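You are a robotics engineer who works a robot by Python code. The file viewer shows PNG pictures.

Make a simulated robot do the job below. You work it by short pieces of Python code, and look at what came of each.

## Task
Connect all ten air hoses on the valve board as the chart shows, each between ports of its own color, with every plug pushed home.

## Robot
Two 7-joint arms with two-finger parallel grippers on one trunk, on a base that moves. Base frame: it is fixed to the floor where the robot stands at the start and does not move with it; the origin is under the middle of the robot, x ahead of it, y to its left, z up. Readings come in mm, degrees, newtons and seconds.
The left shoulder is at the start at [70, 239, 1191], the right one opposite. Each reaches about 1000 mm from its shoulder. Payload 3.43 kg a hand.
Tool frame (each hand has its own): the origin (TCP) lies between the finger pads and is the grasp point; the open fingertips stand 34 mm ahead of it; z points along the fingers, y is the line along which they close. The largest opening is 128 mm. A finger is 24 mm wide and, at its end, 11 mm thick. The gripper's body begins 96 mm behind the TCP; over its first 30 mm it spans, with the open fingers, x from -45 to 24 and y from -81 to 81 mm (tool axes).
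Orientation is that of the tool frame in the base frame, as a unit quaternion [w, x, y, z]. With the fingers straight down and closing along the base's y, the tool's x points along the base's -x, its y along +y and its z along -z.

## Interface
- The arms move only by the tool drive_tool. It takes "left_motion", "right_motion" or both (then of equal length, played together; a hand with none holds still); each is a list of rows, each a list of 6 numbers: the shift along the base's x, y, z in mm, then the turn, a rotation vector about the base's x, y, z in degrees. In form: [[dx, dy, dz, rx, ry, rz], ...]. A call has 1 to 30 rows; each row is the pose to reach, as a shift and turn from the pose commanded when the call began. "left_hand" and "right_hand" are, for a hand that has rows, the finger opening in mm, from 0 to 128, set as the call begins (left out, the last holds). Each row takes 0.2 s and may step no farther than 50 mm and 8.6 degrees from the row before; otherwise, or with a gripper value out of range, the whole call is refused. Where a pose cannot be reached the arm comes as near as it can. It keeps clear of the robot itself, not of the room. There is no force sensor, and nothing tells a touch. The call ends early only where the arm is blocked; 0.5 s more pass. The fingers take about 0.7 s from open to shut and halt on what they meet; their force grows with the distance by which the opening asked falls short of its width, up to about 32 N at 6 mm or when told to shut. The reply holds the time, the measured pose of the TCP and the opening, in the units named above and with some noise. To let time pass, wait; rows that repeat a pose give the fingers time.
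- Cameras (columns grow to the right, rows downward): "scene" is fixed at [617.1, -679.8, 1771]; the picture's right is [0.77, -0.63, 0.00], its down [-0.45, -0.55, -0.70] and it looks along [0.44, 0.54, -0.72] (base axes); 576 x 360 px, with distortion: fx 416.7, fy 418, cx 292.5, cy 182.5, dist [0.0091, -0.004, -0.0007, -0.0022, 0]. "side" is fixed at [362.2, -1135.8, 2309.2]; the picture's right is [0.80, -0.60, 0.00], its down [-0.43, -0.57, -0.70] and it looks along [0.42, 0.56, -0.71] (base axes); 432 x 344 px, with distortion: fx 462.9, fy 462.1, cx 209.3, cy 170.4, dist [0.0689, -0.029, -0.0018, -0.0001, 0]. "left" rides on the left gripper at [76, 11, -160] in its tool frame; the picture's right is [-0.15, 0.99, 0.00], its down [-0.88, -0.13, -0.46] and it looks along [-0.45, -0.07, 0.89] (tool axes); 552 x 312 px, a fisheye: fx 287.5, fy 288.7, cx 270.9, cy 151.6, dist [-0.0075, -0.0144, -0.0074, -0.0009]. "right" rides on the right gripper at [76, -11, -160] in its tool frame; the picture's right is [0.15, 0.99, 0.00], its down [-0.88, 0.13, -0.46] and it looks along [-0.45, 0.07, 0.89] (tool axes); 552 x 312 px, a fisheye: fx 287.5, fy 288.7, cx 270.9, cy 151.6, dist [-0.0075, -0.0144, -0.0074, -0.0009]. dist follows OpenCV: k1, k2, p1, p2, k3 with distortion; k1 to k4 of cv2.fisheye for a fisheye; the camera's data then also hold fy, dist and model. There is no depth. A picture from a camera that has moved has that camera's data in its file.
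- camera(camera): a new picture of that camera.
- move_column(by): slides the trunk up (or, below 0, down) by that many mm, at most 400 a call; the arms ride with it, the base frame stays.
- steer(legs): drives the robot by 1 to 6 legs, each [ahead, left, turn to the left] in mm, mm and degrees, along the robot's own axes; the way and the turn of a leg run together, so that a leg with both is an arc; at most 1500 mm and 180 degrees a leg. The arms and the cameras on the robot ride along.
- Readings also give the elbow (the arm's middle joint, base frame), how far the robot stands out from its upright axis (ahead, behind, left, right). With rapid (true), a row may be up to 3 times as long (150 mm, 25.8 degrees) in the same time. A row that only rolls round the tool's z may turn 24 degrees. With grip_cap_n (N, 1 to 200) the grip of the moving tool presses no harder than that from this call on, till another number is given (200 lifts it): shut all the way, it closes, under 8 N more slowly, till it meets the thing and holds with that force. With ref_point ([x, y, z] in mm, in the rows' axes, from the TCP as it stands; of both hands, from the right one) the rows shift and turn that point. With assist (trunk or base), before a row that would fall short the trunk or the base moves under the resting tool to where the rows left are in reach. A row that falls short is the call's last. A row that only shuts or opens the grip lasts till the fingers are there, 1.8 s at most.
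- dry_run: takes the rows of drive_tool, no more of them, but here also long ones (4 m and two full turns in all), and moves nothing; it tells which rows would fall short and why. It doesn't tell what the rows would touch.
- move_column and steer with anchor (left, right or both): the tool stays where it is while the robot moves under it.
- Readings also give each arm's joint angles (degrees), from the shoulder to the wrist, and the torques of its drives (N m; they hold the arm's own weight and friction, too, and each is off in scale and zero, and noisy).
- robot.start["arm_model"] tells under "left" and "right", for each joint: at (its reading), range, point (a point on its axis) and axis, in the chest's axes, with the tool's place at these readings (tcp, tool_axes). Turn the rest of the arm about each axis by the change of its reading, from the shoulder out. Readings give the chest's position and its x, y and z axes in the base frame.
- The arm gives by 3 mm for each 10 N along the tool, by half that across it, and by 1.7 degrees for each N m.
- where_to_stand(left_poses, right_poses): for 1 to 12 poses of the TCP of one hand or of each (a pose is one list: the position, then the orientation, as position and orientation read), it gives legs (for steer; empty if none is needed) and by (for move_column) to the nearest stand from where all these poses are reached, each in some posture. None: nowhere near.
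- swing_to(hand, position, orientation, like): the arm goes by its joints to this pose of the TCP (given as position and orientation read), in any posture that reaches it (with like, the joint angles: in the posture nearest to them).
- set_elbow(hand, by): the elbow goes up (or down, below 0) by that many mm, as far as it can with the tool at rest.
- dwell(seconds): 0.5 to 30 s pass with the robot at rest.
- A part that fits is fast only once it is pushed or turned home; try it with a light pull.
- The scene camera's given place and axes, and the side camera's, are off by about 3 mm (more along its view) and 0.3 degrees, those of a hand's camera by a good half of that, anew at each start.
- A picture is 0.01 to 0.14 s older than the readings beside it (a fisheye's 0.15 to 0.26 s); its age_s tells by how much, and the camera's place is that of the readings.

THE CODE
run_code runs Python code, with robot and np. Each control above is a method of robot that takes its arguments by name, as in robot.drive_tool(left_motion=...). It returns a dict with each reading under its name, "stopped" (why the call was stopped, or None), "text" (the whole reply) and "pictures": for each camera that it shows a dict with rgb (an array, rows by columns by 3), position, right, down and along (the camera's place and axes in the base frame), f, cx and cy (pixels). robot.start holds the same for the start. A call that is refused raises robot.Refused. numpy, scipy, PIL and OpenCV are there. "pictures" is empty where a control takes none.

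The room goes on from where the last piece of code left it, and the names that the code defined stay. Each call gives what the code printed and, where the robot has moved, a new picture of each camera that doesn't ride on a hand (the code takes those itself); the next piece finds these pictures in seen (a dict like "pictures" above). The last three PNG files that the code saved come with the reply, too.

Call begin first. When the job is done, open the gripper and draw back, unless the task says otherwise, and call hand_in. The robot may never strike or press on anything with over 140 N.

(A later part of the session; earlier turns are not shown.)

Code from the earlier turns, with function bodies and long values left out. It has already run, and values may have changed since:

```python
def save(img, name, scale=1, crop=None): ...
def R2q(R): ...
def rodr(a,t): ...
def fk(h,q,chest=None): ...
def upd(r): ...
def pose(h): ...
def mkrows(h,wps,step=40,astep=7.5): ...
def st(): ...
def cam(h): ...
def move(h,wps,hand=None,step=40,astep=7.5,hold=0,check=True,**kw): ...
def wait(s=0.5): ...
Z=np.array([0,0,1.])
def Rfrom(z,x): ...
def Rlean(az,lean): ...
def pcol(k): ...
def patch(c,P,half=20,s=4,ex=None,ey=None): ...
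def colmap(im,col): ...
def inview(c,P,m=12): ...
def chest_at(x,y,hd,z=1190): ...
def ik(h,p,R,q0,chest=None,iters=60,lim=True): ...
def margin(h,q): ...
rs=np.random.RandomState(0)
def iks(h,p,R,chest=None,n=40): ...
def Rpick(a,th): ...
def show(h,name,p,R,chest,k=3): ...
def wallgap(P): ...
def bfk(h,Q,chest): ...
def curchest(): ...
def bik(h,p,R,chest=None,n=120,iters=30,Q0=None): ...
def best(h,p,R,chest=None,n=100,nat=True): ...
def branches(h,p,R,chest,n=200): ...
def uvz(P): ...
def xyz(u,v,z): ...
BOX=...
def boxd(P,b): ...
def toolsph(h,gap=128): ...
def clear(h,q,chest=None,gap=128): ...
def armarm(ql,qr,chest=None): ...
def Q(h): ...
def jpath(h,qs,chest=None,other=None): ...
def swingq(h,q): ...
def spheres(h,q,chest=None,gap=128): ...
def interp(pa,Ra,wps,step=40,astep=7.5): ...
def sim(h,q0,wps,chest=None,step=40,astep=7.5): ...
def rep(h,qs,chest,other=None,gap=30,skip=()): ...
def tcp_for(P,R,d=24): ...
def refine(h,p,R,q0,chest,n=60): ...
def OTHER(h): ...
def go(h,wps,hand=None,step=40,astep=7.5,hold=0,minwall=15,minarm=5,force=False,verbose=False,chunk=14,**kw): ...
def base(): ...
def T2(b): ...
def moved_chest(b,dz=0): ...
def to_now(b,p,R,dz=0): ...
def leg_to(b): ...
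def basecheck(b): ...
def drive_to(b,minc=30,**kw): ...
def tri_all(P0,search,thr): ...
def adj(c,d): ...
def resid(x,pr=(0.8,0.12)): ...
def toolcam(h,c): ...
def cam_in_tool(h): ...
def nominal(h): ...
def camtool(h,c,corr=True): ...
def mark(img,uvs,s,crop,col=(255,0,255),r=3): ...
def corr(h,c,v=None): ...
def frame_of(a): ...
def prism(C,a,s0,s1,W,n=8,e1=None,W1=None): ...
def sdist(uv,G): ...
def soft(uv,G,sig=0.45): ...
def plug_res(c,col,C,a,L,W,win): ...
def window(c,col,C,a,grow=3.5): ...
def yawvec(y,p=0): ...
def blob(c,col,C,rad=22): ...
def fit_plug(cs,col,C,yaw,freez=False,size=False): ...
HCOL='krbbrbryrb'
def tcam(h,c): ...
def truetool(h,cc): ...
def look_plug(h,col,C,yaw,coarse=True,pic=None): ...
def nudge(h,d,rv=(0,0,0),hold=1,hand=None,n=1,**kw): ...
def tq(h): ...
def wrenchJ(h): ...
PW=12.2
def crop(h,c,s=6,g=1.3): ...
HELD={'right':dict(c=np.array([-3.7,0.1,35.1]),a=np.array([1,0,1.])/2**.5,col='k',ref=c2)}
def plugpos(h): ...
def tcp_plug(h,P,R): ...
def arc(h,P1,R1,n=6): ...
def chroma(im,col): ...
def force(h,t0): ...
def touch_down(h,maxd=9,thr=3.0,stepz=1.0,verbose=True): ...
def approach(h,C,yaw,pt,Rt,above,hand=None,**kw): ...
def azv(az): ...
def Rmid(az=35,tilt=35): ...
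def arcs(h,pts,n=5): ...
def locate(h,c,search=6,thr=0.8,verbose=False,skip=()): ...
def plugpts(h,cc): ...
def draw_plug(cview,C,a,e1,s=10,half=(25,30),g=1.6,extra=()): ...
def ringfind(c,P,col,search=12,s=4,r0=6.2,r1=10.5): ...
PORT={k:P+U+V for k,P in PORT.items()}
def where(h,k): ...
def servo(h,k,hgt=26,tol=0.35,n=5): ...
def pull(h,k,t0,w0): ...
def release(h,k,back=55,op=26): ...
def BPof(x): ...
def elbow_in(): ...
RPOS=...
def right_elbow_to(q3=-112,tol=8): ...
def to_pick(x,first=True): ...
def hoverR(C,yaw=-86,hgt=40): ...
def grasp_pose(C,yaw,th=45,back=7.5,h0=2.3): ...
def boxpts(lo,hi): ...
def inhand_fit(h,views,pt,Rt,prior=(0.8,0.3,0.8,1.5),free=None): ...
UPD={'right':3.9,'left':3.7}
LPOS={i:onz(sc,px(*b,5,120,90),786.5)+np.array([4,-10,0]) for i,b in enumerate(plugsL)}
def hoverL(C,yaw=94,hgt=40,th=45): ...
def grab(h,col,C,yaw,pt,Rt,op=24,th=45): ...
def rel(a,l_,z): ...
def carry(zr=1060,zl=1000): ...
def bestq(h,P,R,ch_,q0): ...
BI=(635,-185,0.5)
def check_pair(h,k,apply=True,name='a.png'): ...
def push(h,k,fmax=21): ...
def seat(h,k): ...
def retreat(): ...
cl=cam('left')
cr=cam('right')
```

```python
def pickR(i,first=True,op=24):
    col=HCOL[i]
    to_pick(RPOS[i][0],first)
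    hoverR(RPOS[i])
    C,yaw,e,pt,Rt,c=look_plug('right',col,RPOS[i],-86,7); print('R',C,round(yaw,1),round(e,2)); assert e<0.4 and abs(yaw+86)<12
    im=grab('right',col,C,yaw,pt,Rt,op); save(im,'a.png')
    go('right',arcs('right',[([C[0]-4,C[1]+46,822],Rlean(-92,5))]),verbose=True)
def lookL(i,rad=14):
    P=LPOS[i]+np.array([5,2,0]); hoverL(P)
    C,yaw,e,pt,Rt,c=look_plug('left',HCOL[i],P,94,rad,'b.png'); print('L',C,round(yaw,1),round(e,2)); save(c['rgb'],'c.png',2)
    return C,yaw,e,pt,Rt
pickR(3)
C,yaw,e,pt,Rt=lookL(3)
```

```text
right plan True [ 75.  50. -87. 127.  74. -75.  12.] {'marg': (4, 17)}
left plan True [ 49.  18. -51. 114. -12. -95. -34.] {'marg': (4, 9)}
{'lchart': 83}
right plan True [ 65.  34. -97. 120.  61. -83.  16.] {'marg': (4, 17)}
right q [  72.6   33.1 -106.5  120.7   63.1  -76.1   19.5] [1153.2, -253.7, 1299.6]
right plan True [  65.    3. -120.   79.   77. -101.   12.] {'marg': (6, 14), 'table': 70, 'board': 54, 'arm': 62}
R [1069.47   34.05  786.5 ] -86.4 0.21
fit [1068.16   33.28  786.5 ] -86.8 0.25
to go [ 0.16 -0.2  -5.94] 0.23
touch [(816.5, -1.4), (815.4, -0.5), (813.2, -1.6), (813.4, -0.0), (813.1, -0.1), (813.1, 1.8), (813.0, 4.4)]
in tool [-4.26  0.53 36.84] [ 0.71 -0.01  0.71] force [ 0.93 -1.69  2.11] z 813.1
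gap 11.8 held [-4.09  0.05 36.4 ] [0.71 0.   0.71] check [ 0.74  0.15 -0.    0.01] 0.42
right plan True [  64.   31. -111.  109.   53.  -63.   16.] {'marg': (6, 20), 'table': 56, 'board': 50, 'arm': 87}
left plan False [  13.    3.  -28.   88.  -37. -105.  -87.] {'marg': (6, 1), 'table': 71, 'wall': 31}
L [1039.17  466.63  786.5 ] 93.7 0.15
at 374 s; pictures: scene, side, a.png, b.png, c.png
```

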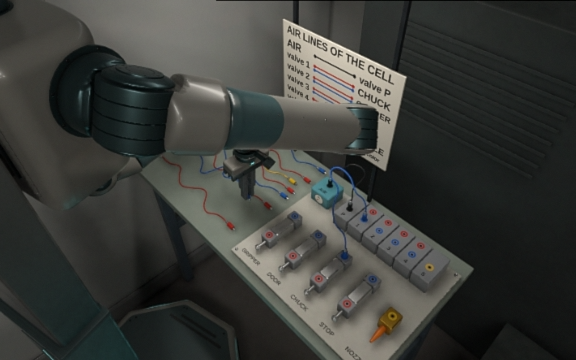

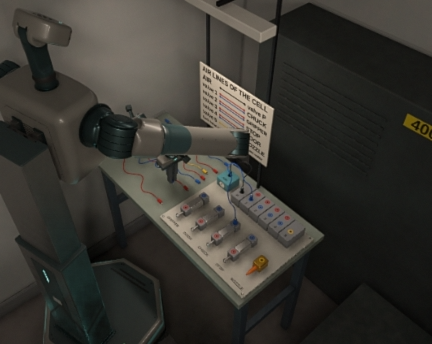

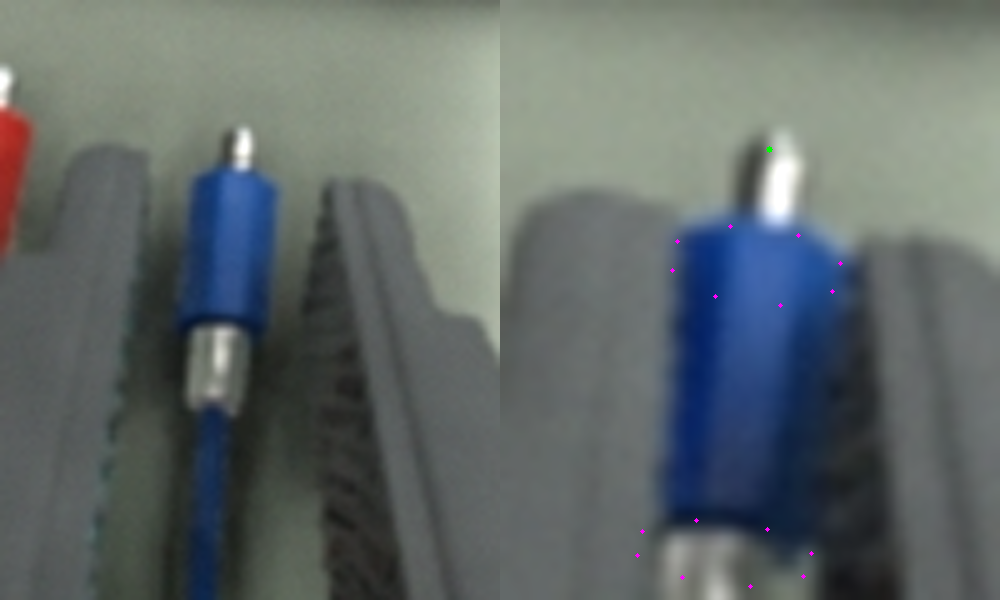

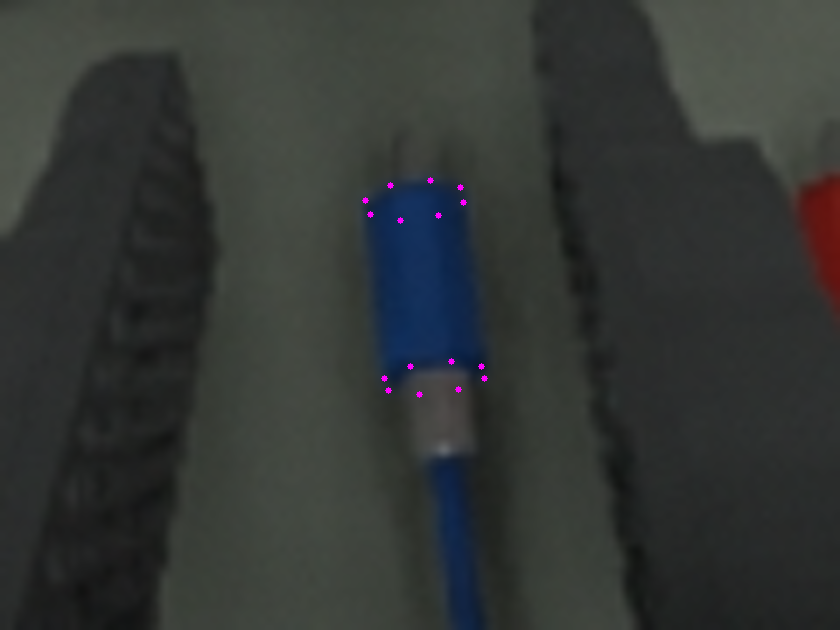

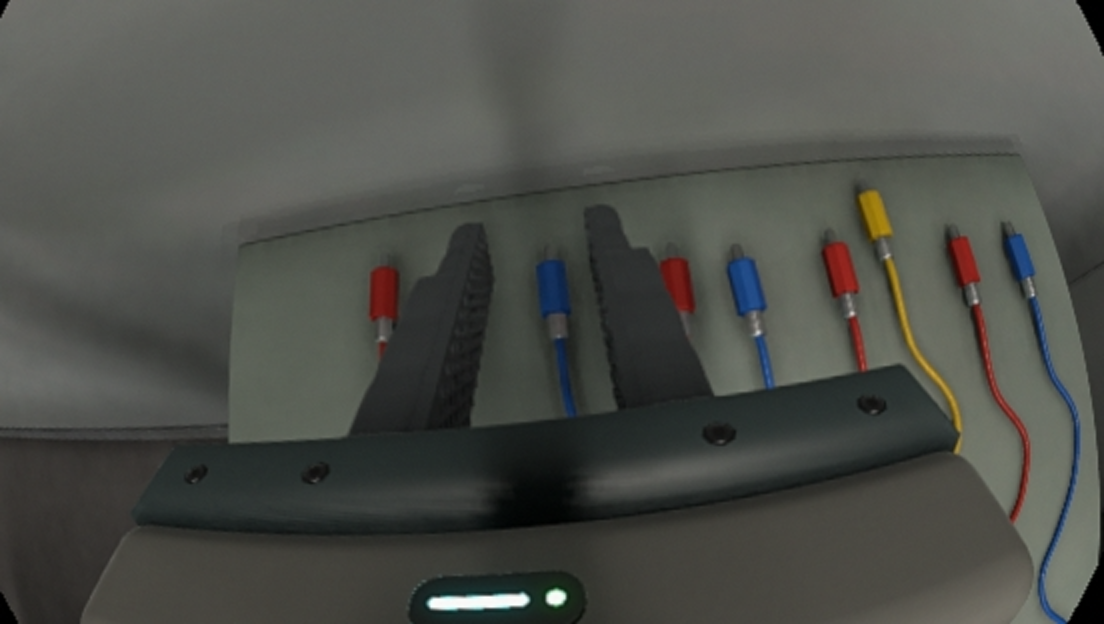

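```python
HELD['right']['c']=HELD['right']['c']+0.6*HELD['right']['a']
im=grab('left','b',C,yaw,pt,Rt); save(im,'c.png')
def carry(zr=1075,zl=935,la=465):
    L=plugpos('left'); Rp=plugpos('right')
    go('left',arcs('left',[(L+np.array([0,-25,60]),None)]))
    go('right',arcs('right',[(Rp+np.array([0,0,110]),None)]))
    E=rel(la,125,zl); L=plugpos('left')
    go('left',arcs('left',[([(L[0]+E[0])/2+30,(L[1]+E[1])/2+15,905],Rmid(35,38)),(E,Rlean(170,45))]),verbose=True)
    E=rel(490,-150,zr); Rp=plugpos('right')
    go('right',arcs('right',[([Rp[0],Rp[1],1030],None),(E,Rlean(-86,45))]),verbose=True)
    right_elbow_to(-85,8)
    print(plugpos('left'),plugpos('right'),basecheck(BI))
carry(); drive_to(BI); print(plugpos('left'),plugpos('right'))
go('right',arcs('right',[(PORT['b2']+np.array([-10,-30,200]),Rlean(-100,45))]),verbose=True)
go('left',arcs('left',[([1100,-150,900],Rlean(172,45))]),verbose=True)
go('right',arcs('right',[(PORT['b2']+np.array([0,-15,90]),None),(PORT['b2']+Z*42,None)]),verbose=True)
wait(); servo('right','b2',32,tol=0.8)
d,c1,a1=check_pair('right','b2')
```

```text
fit [1039.67  465.91  786.5 ] 94.1 0.17
to go [ 0.34 -0.47 -3.37] 0.18
touch [(813.9, 1.4), (813.2, 1.6), (812.8, 2.1), (812.7, 3.6)]
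in tool [-4.65  0.07 37.46] [ 0.71 -0.    0.71] force [-0.94 -0.94  3.83] z 812.7
gap 11.6 held [-4.27  0.05 36.5 ] [0.71 0.   0.71] check [-0.12  0.08  0.    0.03] 0.33
left plan True [-17. -22.   9. 135.  13. -80. -44.] {'marg': (2, 1)}
right plan True [ 73.  65. -96. 123.  96. -35. -33.] {'marg': (4, 14), 'lamp': 73}
right q [ 68.2  65.4 -90.  123.8  93.1 -37.5 -31.8] [1056.0, -464.6, 1342.6]
[1012.01  294.78  934.7 ] [1124.89   41.26 1074.75] {}
[1098.53  -56.21  934.35] [1124.48 -332.39 1075.2 ]
right plan True [ 68.  50. -86.  95. 111. -47. -56.] {'marg': (4, 27)}
left plan False [-24. -22. -17. 123. -25. -57.  -3.] {'marg': (2, 1), 'board': 83}
right plan True [ 55.  39. -85.  77. 112. -41. -71.] {'marg': (5, 52), 'board': 71}
servo 1 [-0.14 -0.69 32.15] rings 6
in-hand change [-0.34 -0.18 -0.54  1.72] res 0.5 rings 6 4 dist 420
plug [-0.08 -0.55 32.26] [ 0. -0. -1.]
at 406 s; pictures: scene, side, c.png, a.png, b.png
```

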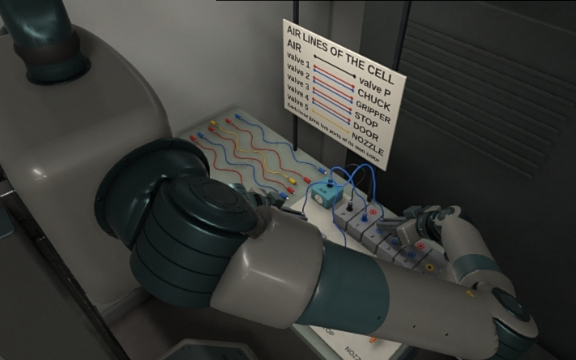

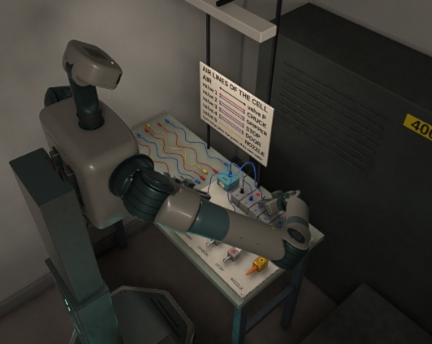

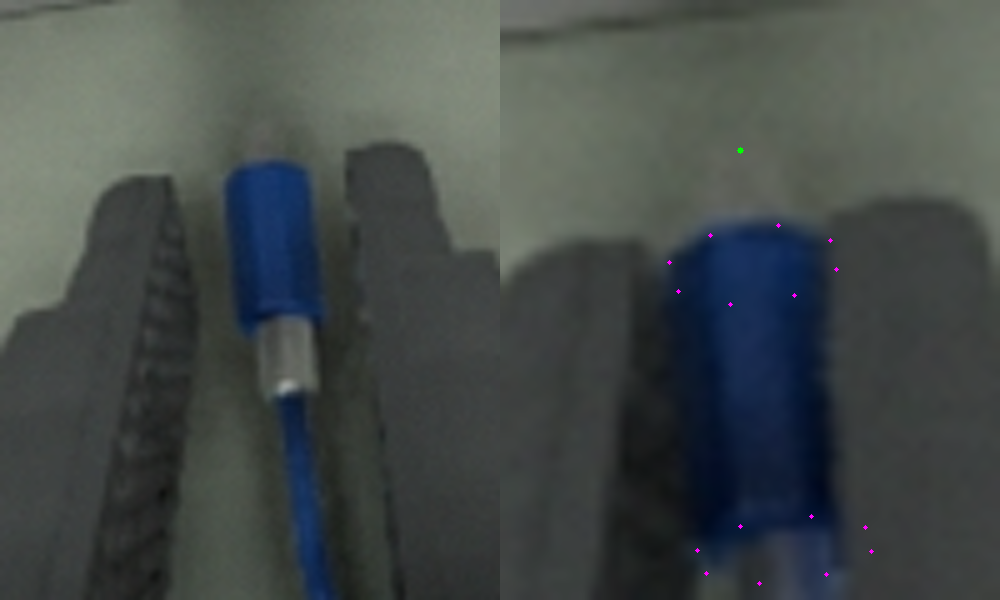

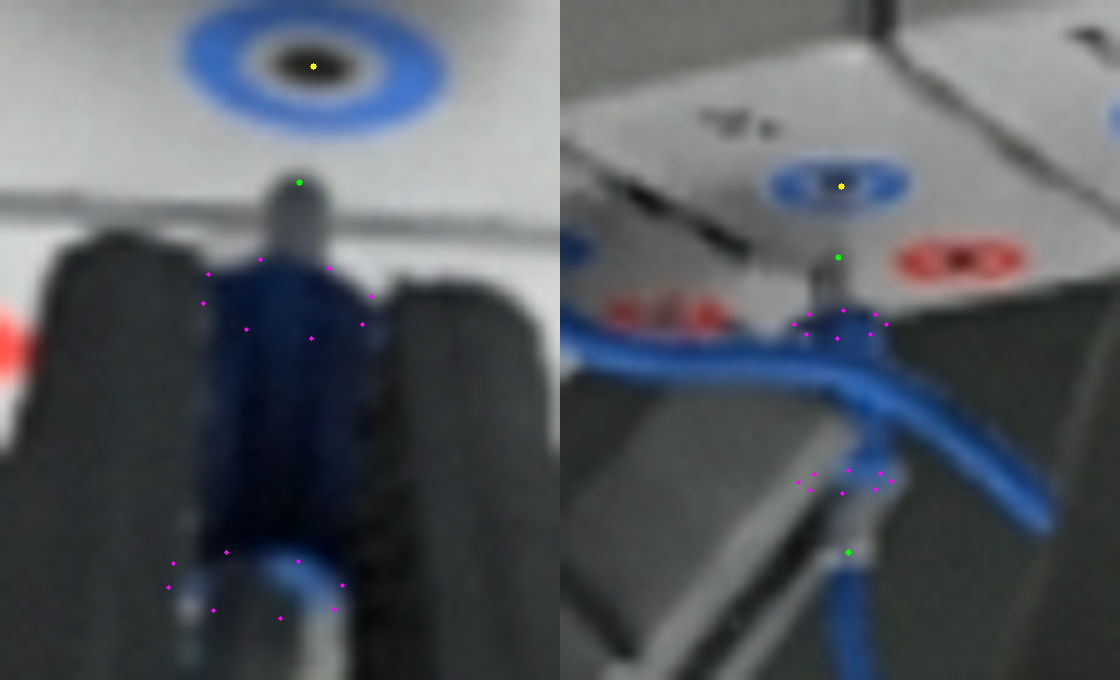

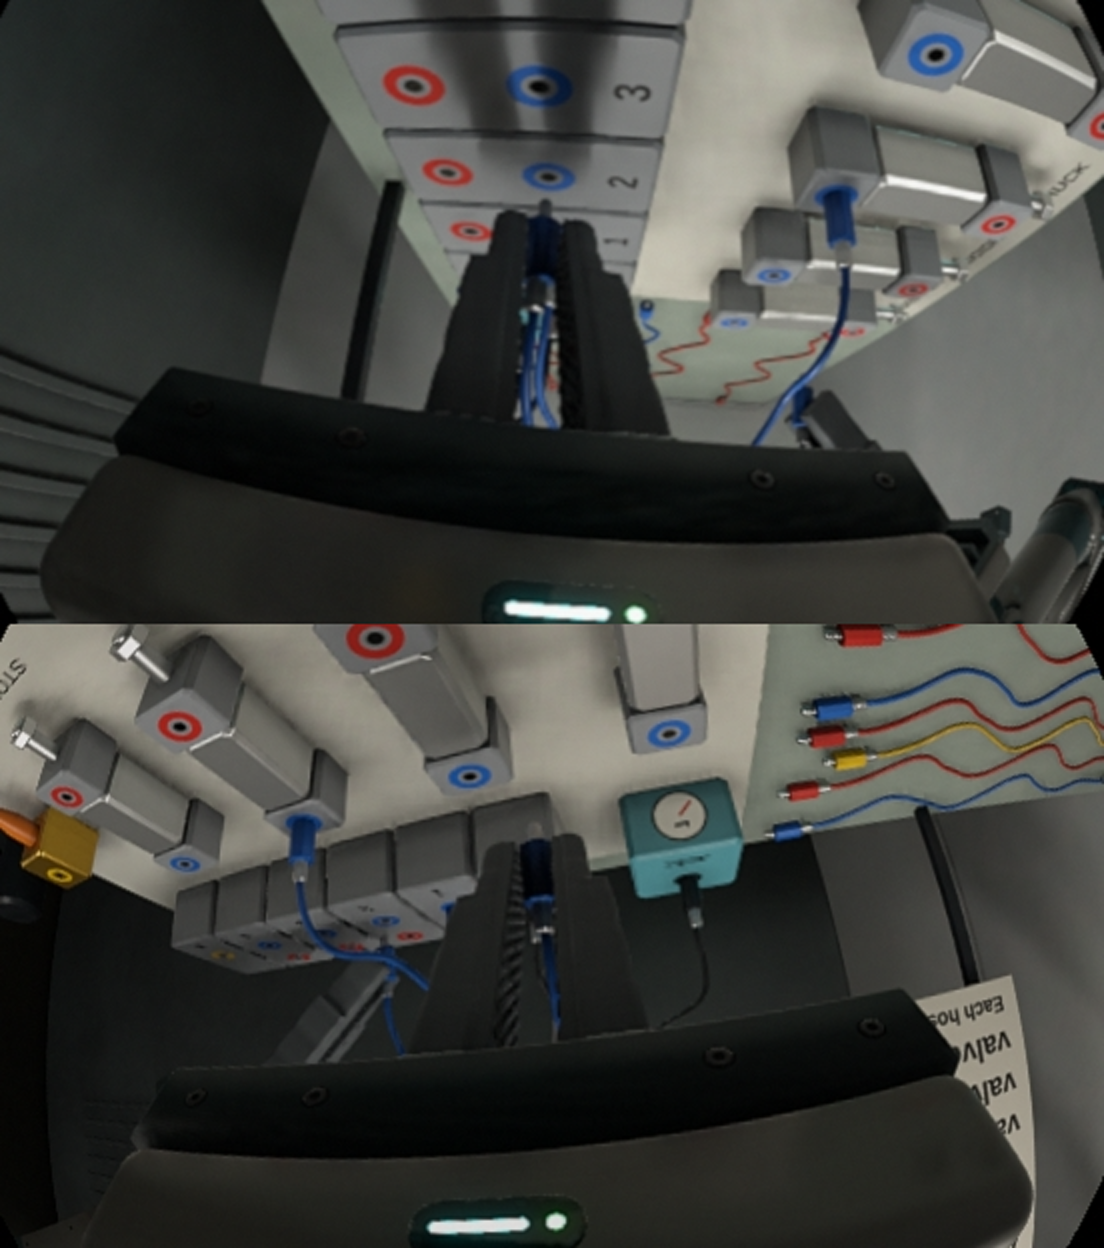

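```python
seat('right','b2'); release('right','b2')
go('right',[([1215,-385,950],Rlean(-88,42))],hand=110,verbose=True)
go('left',arcs('left',[(PORT['GRb']+Z*70,Rlean(168,45)),(PORT['GRb']+Z*42,None)]),verbose=True)
wait(); servo('left','GRb',32,tol=0.8)
d,c1,a1=check_pair('left','GRb')
```

```text
servo 4 [-0.45 -0.18 25.61] rings 6
push 23.6/1 21.5/1 20.0/2 19.0/3 18.4/5 17.3/6 16.7/7 16.2/10 15.7/12 13.3/9 11.9/9 11.6/12 11.6/14 11.6/16 11.6/21 11.6/23
end [-0.01 -0.05 11.56] [-2.86 -0.96 22.59] rings 4
pull [ 3.31  2.89 -3.08] height 11.5 was 11.56
b2 SEATED
right plan True [ 57.  48. -84.  84. 114. -53. -79.] {'marg': (5, 50)}
left plan True [-15.   2. -22. 121. -14. -62.  14.] {'marg': (4, 19), 'board': 55}
servo 1 [ 0.39 -0.12 32.43] rings 3
in-hand change [-0.58  0.09 -0.08  2.99] res 0.41 rings 3 6 dist 515
plug [ 0.35 -0.26 32.22] [-0.01 -0.01 -1.  ]
at 432 s; pictures: scene, side, c.png, a.png, b.png
```

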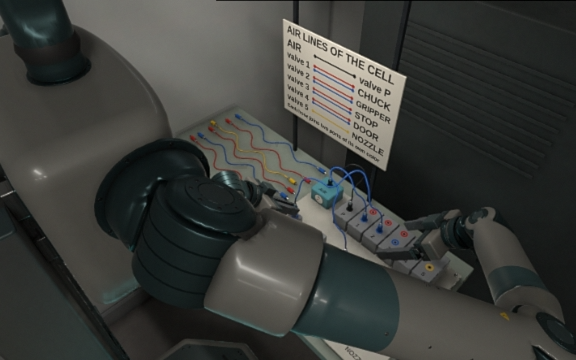

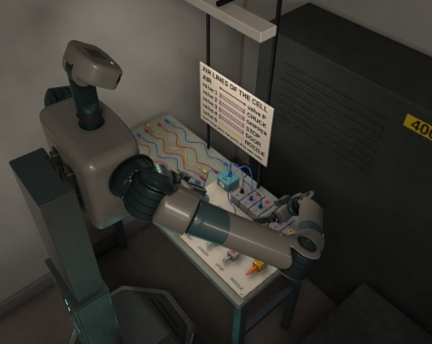

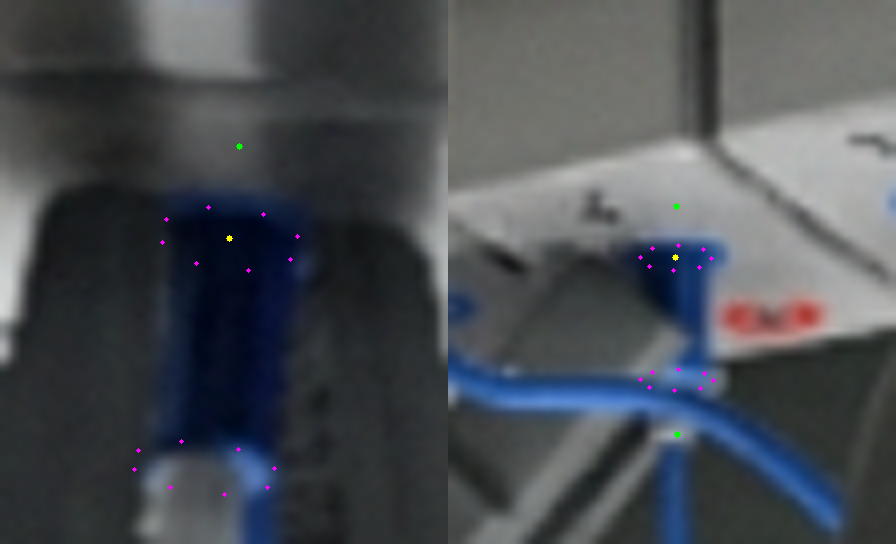

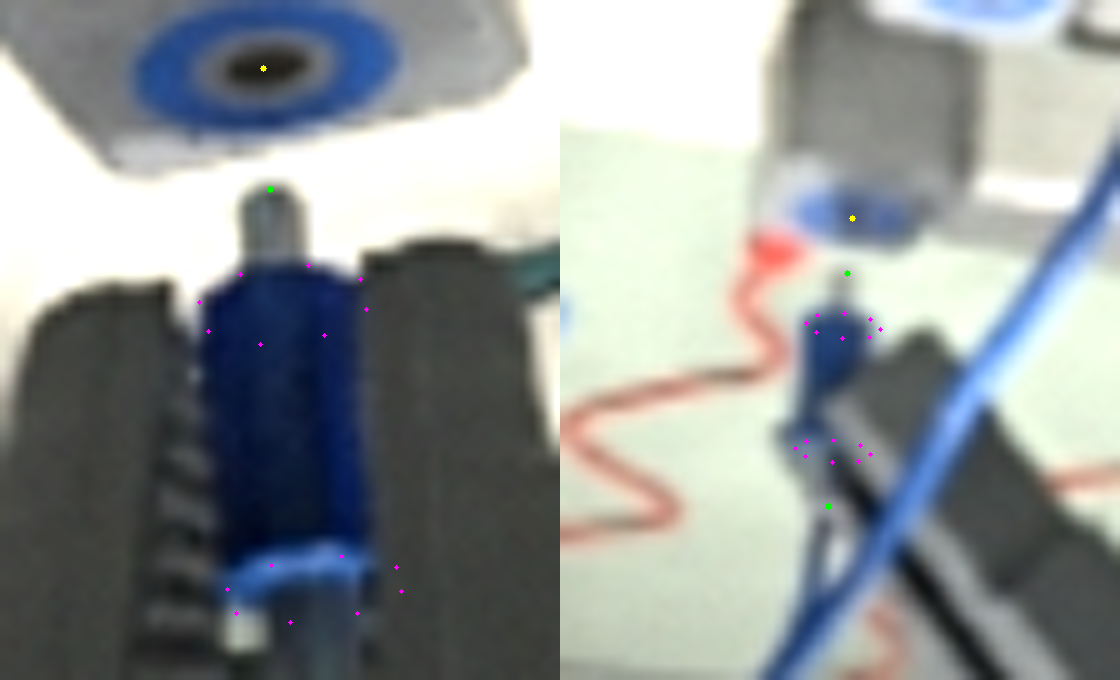

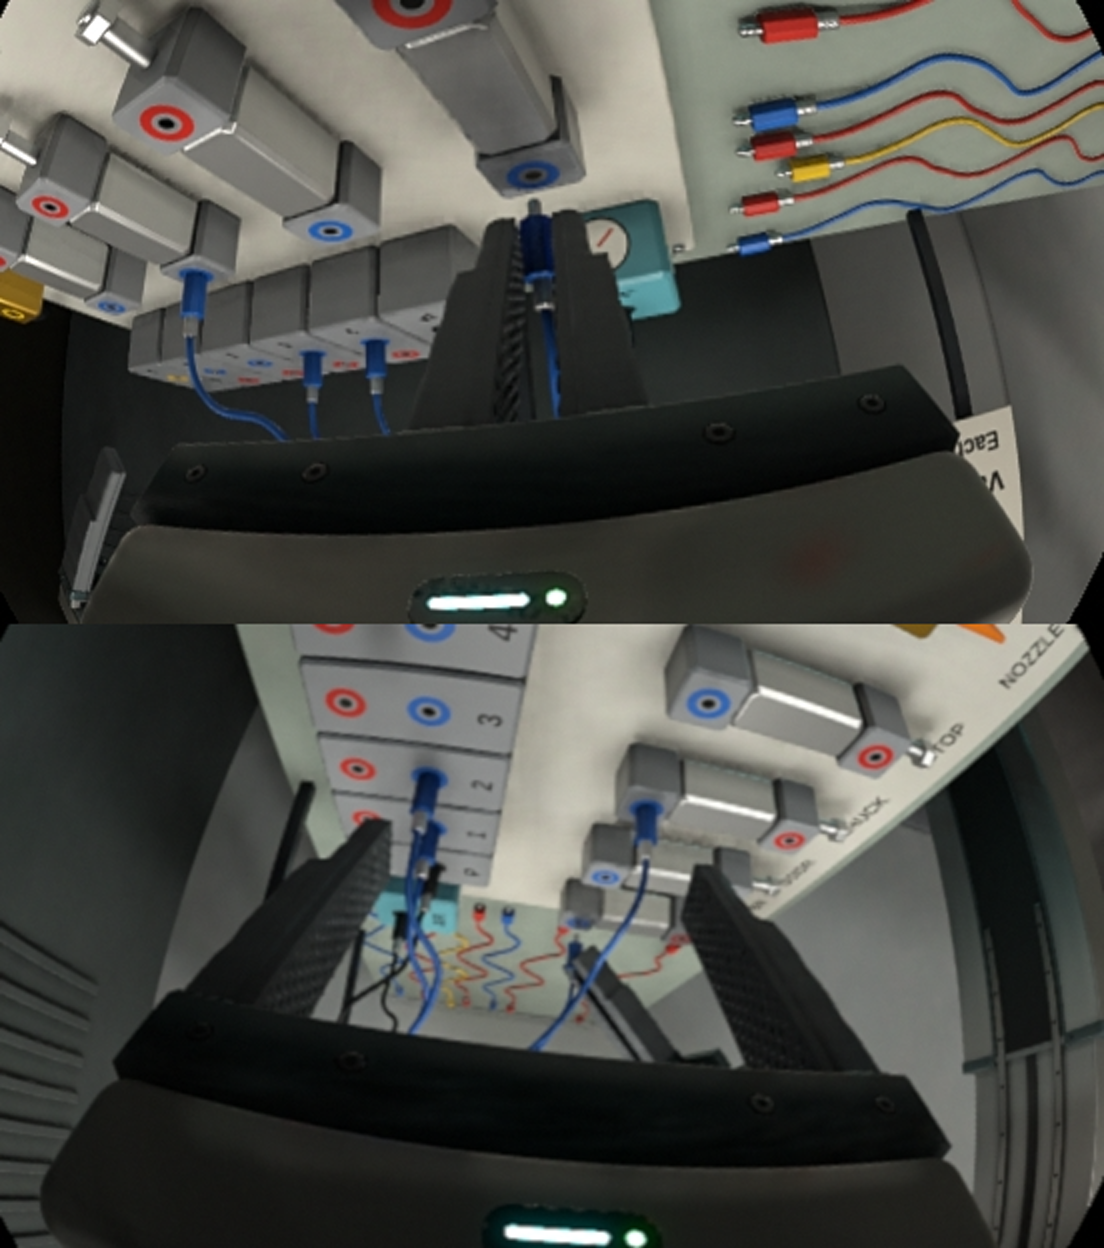

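```python
HELD['left']['c']=HELD['left']['c']+0.4*np.array([-0.707,0,0.707])
seat('left','GRb'); release('left','GRb')
def retreat():
    p,R=pose('left')
    go('left',[([min(p[0],1040),p[1],max(p[2],935)],None),([1050,min(p[1]+150,-20),960],Rlean(170,52))],hand=36,verbose=True)
    p,R=pose('right')
    go('right',[([p[0],min(p[1]-20,-430),p[2]+30],None),([min(p[0],1200),min(p[1]-20,-430),1110],Rlean(-105,40))],hand=36,verbose=True)
retreat(); wait()
cl=cam('left');cr=cam('right'); save(np.vstack([cl['rgb'],cr['rgb']]),'b.png',2)
```

```text
servo 1 [ 0.17  0.11 25.88] rings 3
push 24.4/-1 21.7/1 20.6/2 19.9/2 19.0/8 18.1/5 17.6/9 17.3/11 16.8/10 14.6/10 12.5/9 12.3/9 12.4/13 12.3/17 12.3/20 12.3/24
end [-0.15  0.42 12.27] [-4.9   2.1  24.09] rings 4
pull [ 5.42 -1.75 -4.57] height 12.28 was 12.27
GRb SEATED
left plan True [-24.   8. -18. 136. -13. -60.  15.] {'marg': (4, 8), 'board': 80}
right plan True [ 71.  64. -85. 108. 107. -50. -47.] {'marg': (4, 36)}
at 455 s; pictures: scene, side, c.png, b.png
```

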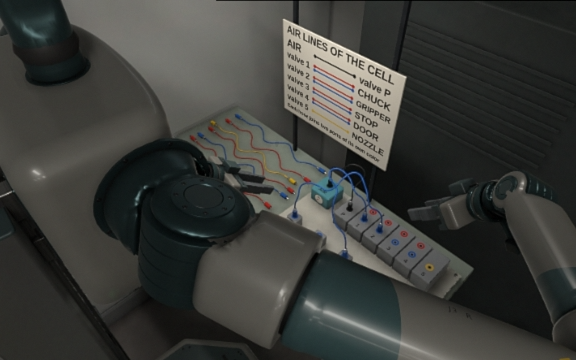

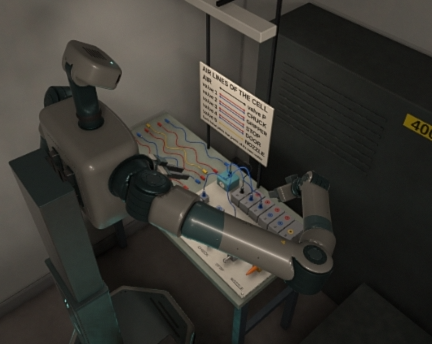

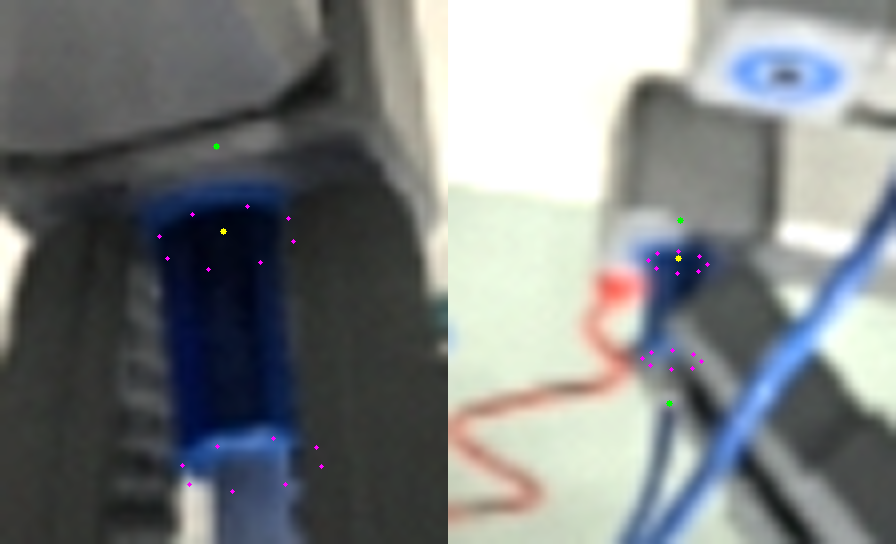

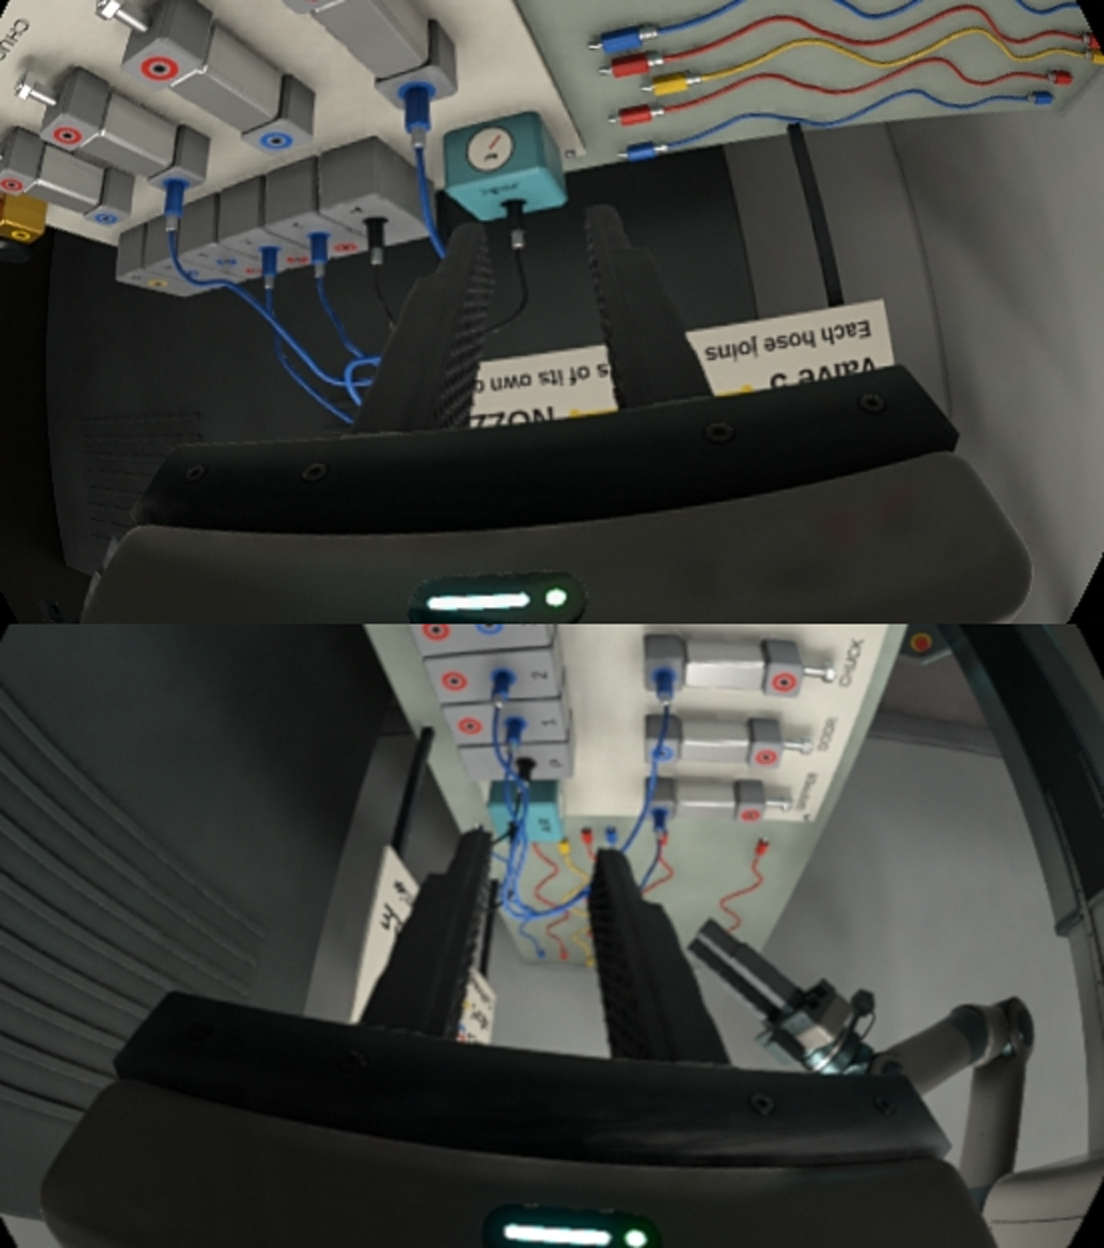

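```python
def grasp_pose(C,yaw,th=45,back=7.9,h0=2.3):
    a=yawvec(yaw); R=Rpick(a,th)
    corner=np.array(C)-a*back+Z*(h0-PW/2)
    return corner-R@np.array([-12,0,34.]),R
UPD['left']=3.5
pickR(5,op=21)
C,yaw,e,pt,Rt=lookL(5); st()
```

```text
right plan True [ 81.  49. -96. 127.  75. -69.  14.] {'marg': (4, 17)}
left plan True [ 42.  11. -41. 114. -18. -93. -45.] {'marg': (4, 7)}
{'lchart': 34, 'lpost1': 52, 'rchart': 28, 'rpost2': 76, 'rlamp': 79}
right plan True [  71.   34. -104.  118.   64.  -77.   15.] {'marg': (4, 18), 'chart': 40, 'post2': 66}
right q [  71.1   34.  -103.9  118.5   63.7  -77.    15.6] [1239.5, -262.0, 1290.7]
right plan True [  64.    4. -118.   77.   75. -102.    9.] {'marg': (6, 13), 'table': 70, 'board': 46, 'chart': 20, 'post1': 80, 'post2': 27, 'arm': 83}
R [1173.29   30.92  786.5 ] -83.7 0.24
fit [1172.61   30.51  786.5 ] -83.7 0.3
to go [ 0.55  1.09 -3.34] 0.24
touch [(815.1, 0.7), (814.5, 1.1), (813.8, 0.9), (812.7, 0.8), (812.6, 2.7)]
in tool [-2.49  0.52 37.44] [0.71 0.01 0.71] force [-0.51 -0.28  0.22] z 813.4
gap 11.9 held [-2.64  0.05 37.82] [0.71 0.   0.71] check [-0.38  0.7   0.   -0.  ] 0.43
right plan True [  63.   31. -108.  107.   55.  -63.   13.] {'marg': (6, 19), 'table': 56, 'board': 42, 'chart': 34, 'post1': 84, 'post2': 41}
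left plan False [  12.    3.  -28.   89.  -37. -105.  -86.] {'marg': (6, 1), 'table': 69, 'chart': 58, 'post1': 87, 'wall': 14}
Traceback (most recent call last):
  File "code75", line 8, in <module>
    C,yaw,e,pt,Rt=lookL(5); st()
                  ~~~~~^^^
  File "code71", line 10, in lookL
    P=LPOS[i]+np.array([5,2,0]); hoverL(P)
                                 ~~~~~~^^^
  File "code64", line 7, in hoverL
    go('left',[(pg+np.array([90,-50,270]),Rpick(yawvec(55),48)),(pg+np.array([15,-15,110]),Rpick(yawvec(yaw-12),th)),(pg+Z*hgt,Rg)],hand=36,verbose=True); wait()
    ~~^^^^^^^^^^^^^^^^^^^^^^^^^^^^^^^^^^^^^^^^^^^^^^^^^^^^^^^^^^^^^^^^^^^^^^^^^^^^^^^^^^^^^^^^^^^^^^^^^^^^^^^^^^^^^^^^^^^^^^^^^^^^^^^^^^^^^^^^^^^^^^^^^^^
  File "code27", line 16, in go
    if bad and not force: raise RuntimeError(f'clearance {w}')
                          ^^^^^^^^^^^^^^^^^^^^^^^^^^^^^^^^^^^^
RuntimeError: clearance {'marg': (6, 1), 'table': 69, 'chart': 58, 'post1': 87, 'wall': 14}
at 483 s; pictures: scene, side, a.png
```

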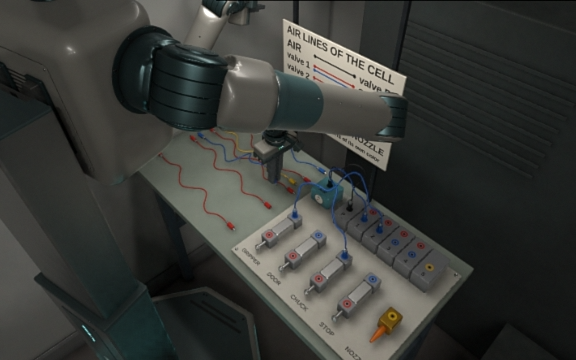

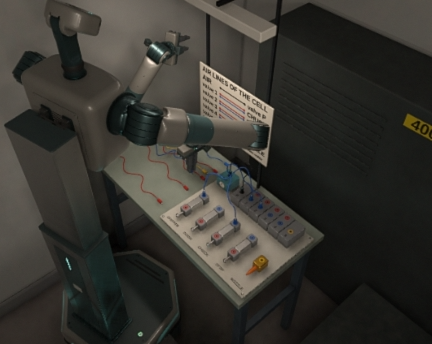

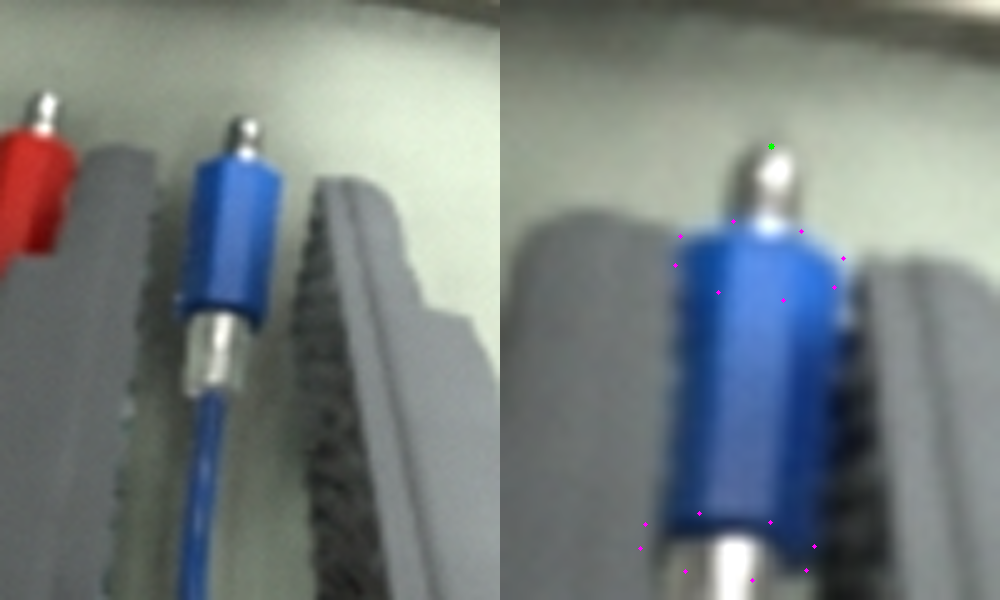

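```python
HELD['right']['c']=HELD['right']['c']-0.6*HELD['right']['a']
st()
P=LPOS[5]+np.array([5,2,0]); pg,Rg=grasp_pose(P,94)
w=[(pg+np.array([90,-50,270]),Rpick(yawvec(55),48)),(pg+np.array([15,-15,110]),Rpick(yawvec(82),45)),(pg+Z*40,Rg)]
qs,ok=sim('left',Q('left'),w)
for q in qs[::3]:
    s_=spheres('left',q,None,36); d=boxd(uvz(s_[:,:3]),BOX['wall'])-s_[:,3]; print(np.round(q),d.argmin(),round(d.min()))
```

```text
left [1356.5  370.1 1255.3] z [0.82, 0.46, -0.33] x [-0.48, 0.88, 0.02] gap 35.6 q [32.2, -4.9, -23.5, 114.2, -28.0, -83.4, -66.8] elb [942.6, 314.3, 1080.3]
right [1169.9   71.2  859.5] z [-0.0, 0.09, -1.0] x [0.04, -1.0, -0.09] gap 11.9 q [62.4, 31.3, -107.7, 107.0, 54.4, -64.1, 12.9] elb [1216.4, -251.3, 1236.3]
base [695.3, 32.1, 18.4] chest [701.7, 33.6, 1421.5] out [775.0, 299.0, 303.0, 513.0] t 482.6
[ 32.  -4. -24. 115. -27. -85. -69.] 5 109
[ 32.  -1. -26. 117. -24. -91. -77.] 5 89
[ 31.   2. -28. 118. -22. -96. -84.] 5 71
[  31.    4.  -31.  119.  -21. -102.  -91.] 5 54
[  31.    7.  -34.  119.  -20. -106.  -97.] 5 38
[  31.    9.  -37.  118.  -19. -110. -103.] 5 23
[  31.   11.  -40.  118.  -19. -114. -109.] 5 11
[  27.    9.  -39.  116.  -25. -114. -121.] 5 31
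[  22.    8.  -38.  113.  -29. -113. -115.] 5 45
[  18.    7.  -36.  108.  -32. -112. -108.] 5 55
[  15.    6.  -34.  103.  -34. -110. -100.] 5 67
[  13.    5.  -31.   94.  -36. -107.  -91.] 27 81
at 483 s; pictures: none, as the robot has not moved
```

```python
def jline(h,q1,n=10):
    q0=Q(h); off=pose(h)[0]-fk(h,q0)[0]; out=[]
    for t in np.linspace(0,1,n+1)[1:]:
        p,R,_,_=fk(h,q0+(np.array(q1)-q0)*t); out.append((p+off*(1-t),R))
    return out
def hoverL(C,yaw=94,hgt=40,th=45):
    pg,Rg=grasp_pose(C,yaw,th); top=pg+np.array([0,-12,85])
    Qs,pts,mg=bik('left',top,Rg,None,Q0=np.array([7,-8,-13,95,-50,-95,-97])+rs.randn(40,7)*12)
    q1=Qs[np.argmin(np.abs(Qs[:,1]+7)+np.abs(Qs[:,4]+50)*0.05)]
    w=jline('left',q1,12)[:-1]+[(top,Rg),(pg+Z*hgt,Rg)]
    tips=np.array([p+R[:,2]*36 for p,R in w]); print('tip to wall',round(wallgap(tips).min()))
    go('left',w,hand=36,verbose=True,chunk=7); wait()
C,yaw,e,pt,Rt=lookL(5); st()
```

```text
tip to wall 59
left plan True [  13.    5.  -30.   89.  -35. -107.  -84.] {'marg': (6, 1), 'table': 69, 'chart': 61, 'wall': 76}
L [1125.85  461.97  786.5 ] 95.6 0.18
left [1126.5  438.7  855.4] z [-0.04, 0.71, -0.71] x [-0.05, 0.7, 0.71] gap 35.6 q [8.7, -6.1, -15.7, 88.4, -48.9, -96.7, -94.9] elb [796.4, 259.5, 1006.2]
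right [1169.9   71.   859.5] z [-0.0, 0.08, -1.0] x [0.04, -1.0, -0.08] gap 11.9 q [62.4, 31.3, -107.7, 106.9, 54.5, -64.1, 12.8] elb [1217.0, -254.6, 1235.2]
base [695.3, 32.1, 18.4] chest [701.1, 33.0, 1422.1] out [585.0, 299.0, 304.0, 512.0] t 487.5
at 487 s; pictures: scene, side, b.png, c.png
```

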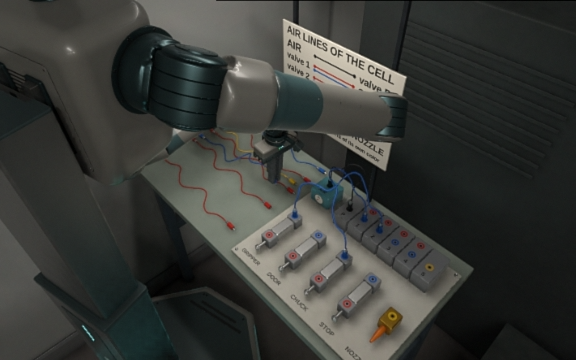

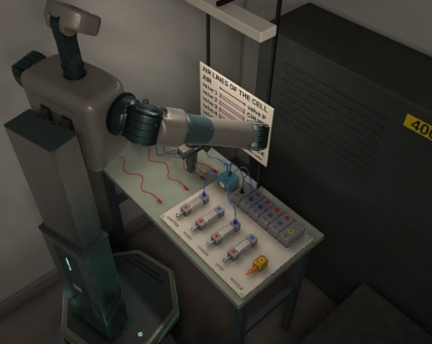

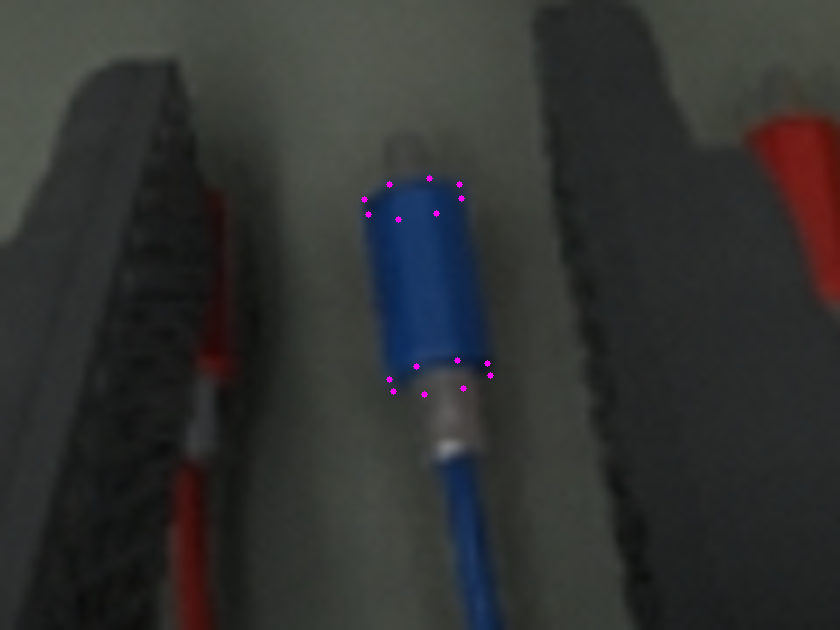

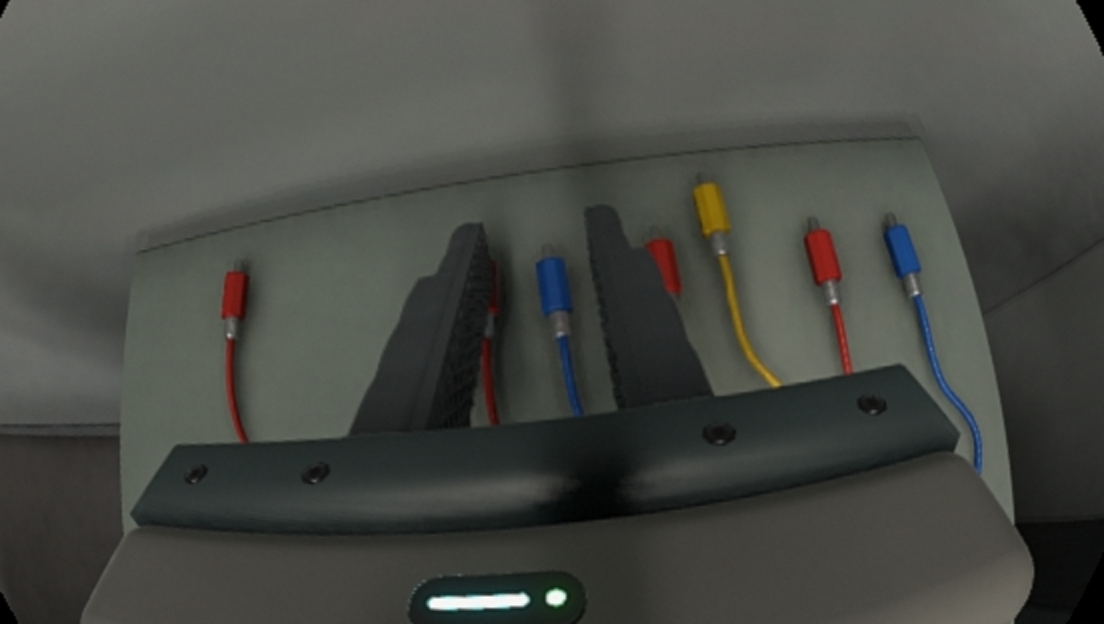

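```python
im=grab('left','b',C,yaw,pt,Rt,op=21); save(im,'c.png')
def carry(zr=1075,zl=920,la=425):
    L=plugpos('left'); Rp=plugpos('right')
    go('left',arcs('left',[(L+np.array([0,-25,60]),None)]))
    go('right',arcs('right',[(Rp+np.array([0,0,100]),None)]))
    b=base()
    if b[0]>600:
        drive_to((570,20,b[2]),minc=15)
    E=rel(la,130,zl); L=plugpos('left')
    go('left',arcs('left',[([(L[0]+E[0])/2+30,(L[1]+E[1])/2+15,900],Rmid(35,38)),(E,Rlean(172,45))]),verbose=True)
    E=rel(490,-150,zr); Rp=plugpos('right')
    go('right',arcs('right',[([Rp[0],Rp[1],1030],None),(E,Rlean(-86,45))]),verbose=True)
    right_elbow_to(-85,8)
    print(plugpos('left'),plugpos('right'),basecheck(BI))
carry(); drive_to(BI); print(plugpos('left'),plugpos('right'))
go('right',arcs('right',[([1200,-400,1075],Rlean(-100,45))]),verbose=True)
go('left',arcs('left',[([1065,-200,905],Rlean(165,45)),([1075,-345,900],Rlean(158,45))]),verbose=True)
go('right',arcs('right',[(PORT['b3']+np.array([0,-30,190]),None),(PORT['b3']+np.array([0,-15,90]),None),(PORT['b3']+Z*42,None)]),verbose=True)
wait(); servo('right','b3',32,tol=0.8)
d,c1,a1=check_pair('right','b3')
```

```text
fit [1125.98  460.76  786.5 ] 95.7 0.19
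to go [ 1.39  0.48 -4.83] 0.2
touch [(816.5, -0.2), (813.6, -1.1), (812.7, 0.5), (812.3, 1.6), (812.3, 3.8)]
in tool [-4.73 -0.95 38.06] [0.71 0.   0.71] force [0.54 2.23 2.37] z 812.3
gap 11.7 held [-4.24  0.05 36.82] [0.71 0.   0.71] check [ 0.23 -0.73  0.01  0.02] 0.36
left plan True [-25. -22.  10. 136.  16. -74. -45.] {'marg': (2, 1)}
right plan True [ 69.  65. -91. 124.  93. -37. -31.] {'marg': (4, 15), 'lamp': 89}
right q [ 69.2  64.4 -91.4 124.3  91.9 -37.2 -29.8] [1019.3, -475.6, 1344.4]
[931.37 279.93 919.05] [1083.3    36.11 1074.61] {}
[1058.64  -53.43  920.14] [1127.65 -333.46 1073.96]
right plan True [ 70.  63. -87. 106. 115. -48. -59.] {'marg': (4, 26)}
left plan False [-22. -22. -38. 109. -36. -57.   8.] {'marg': (2, 1), 'board': 85}
right plan True [ 54.  43. -85.  76. 117. -43. -77.] {'marg': (4, 43), 'board': 72}
servo 1 [ 0.15  0.62 32.47] rings 6
in-hand change [-0.19 -0.65 -0.55  1.41] res 0.62 rings 6 4 dist 408
plug [ 0.19  0.58 32.46] [ 0.   -0.01 -1.  ]
at 523 s; pictures: scene, side, c.png, a.png, b.png
```

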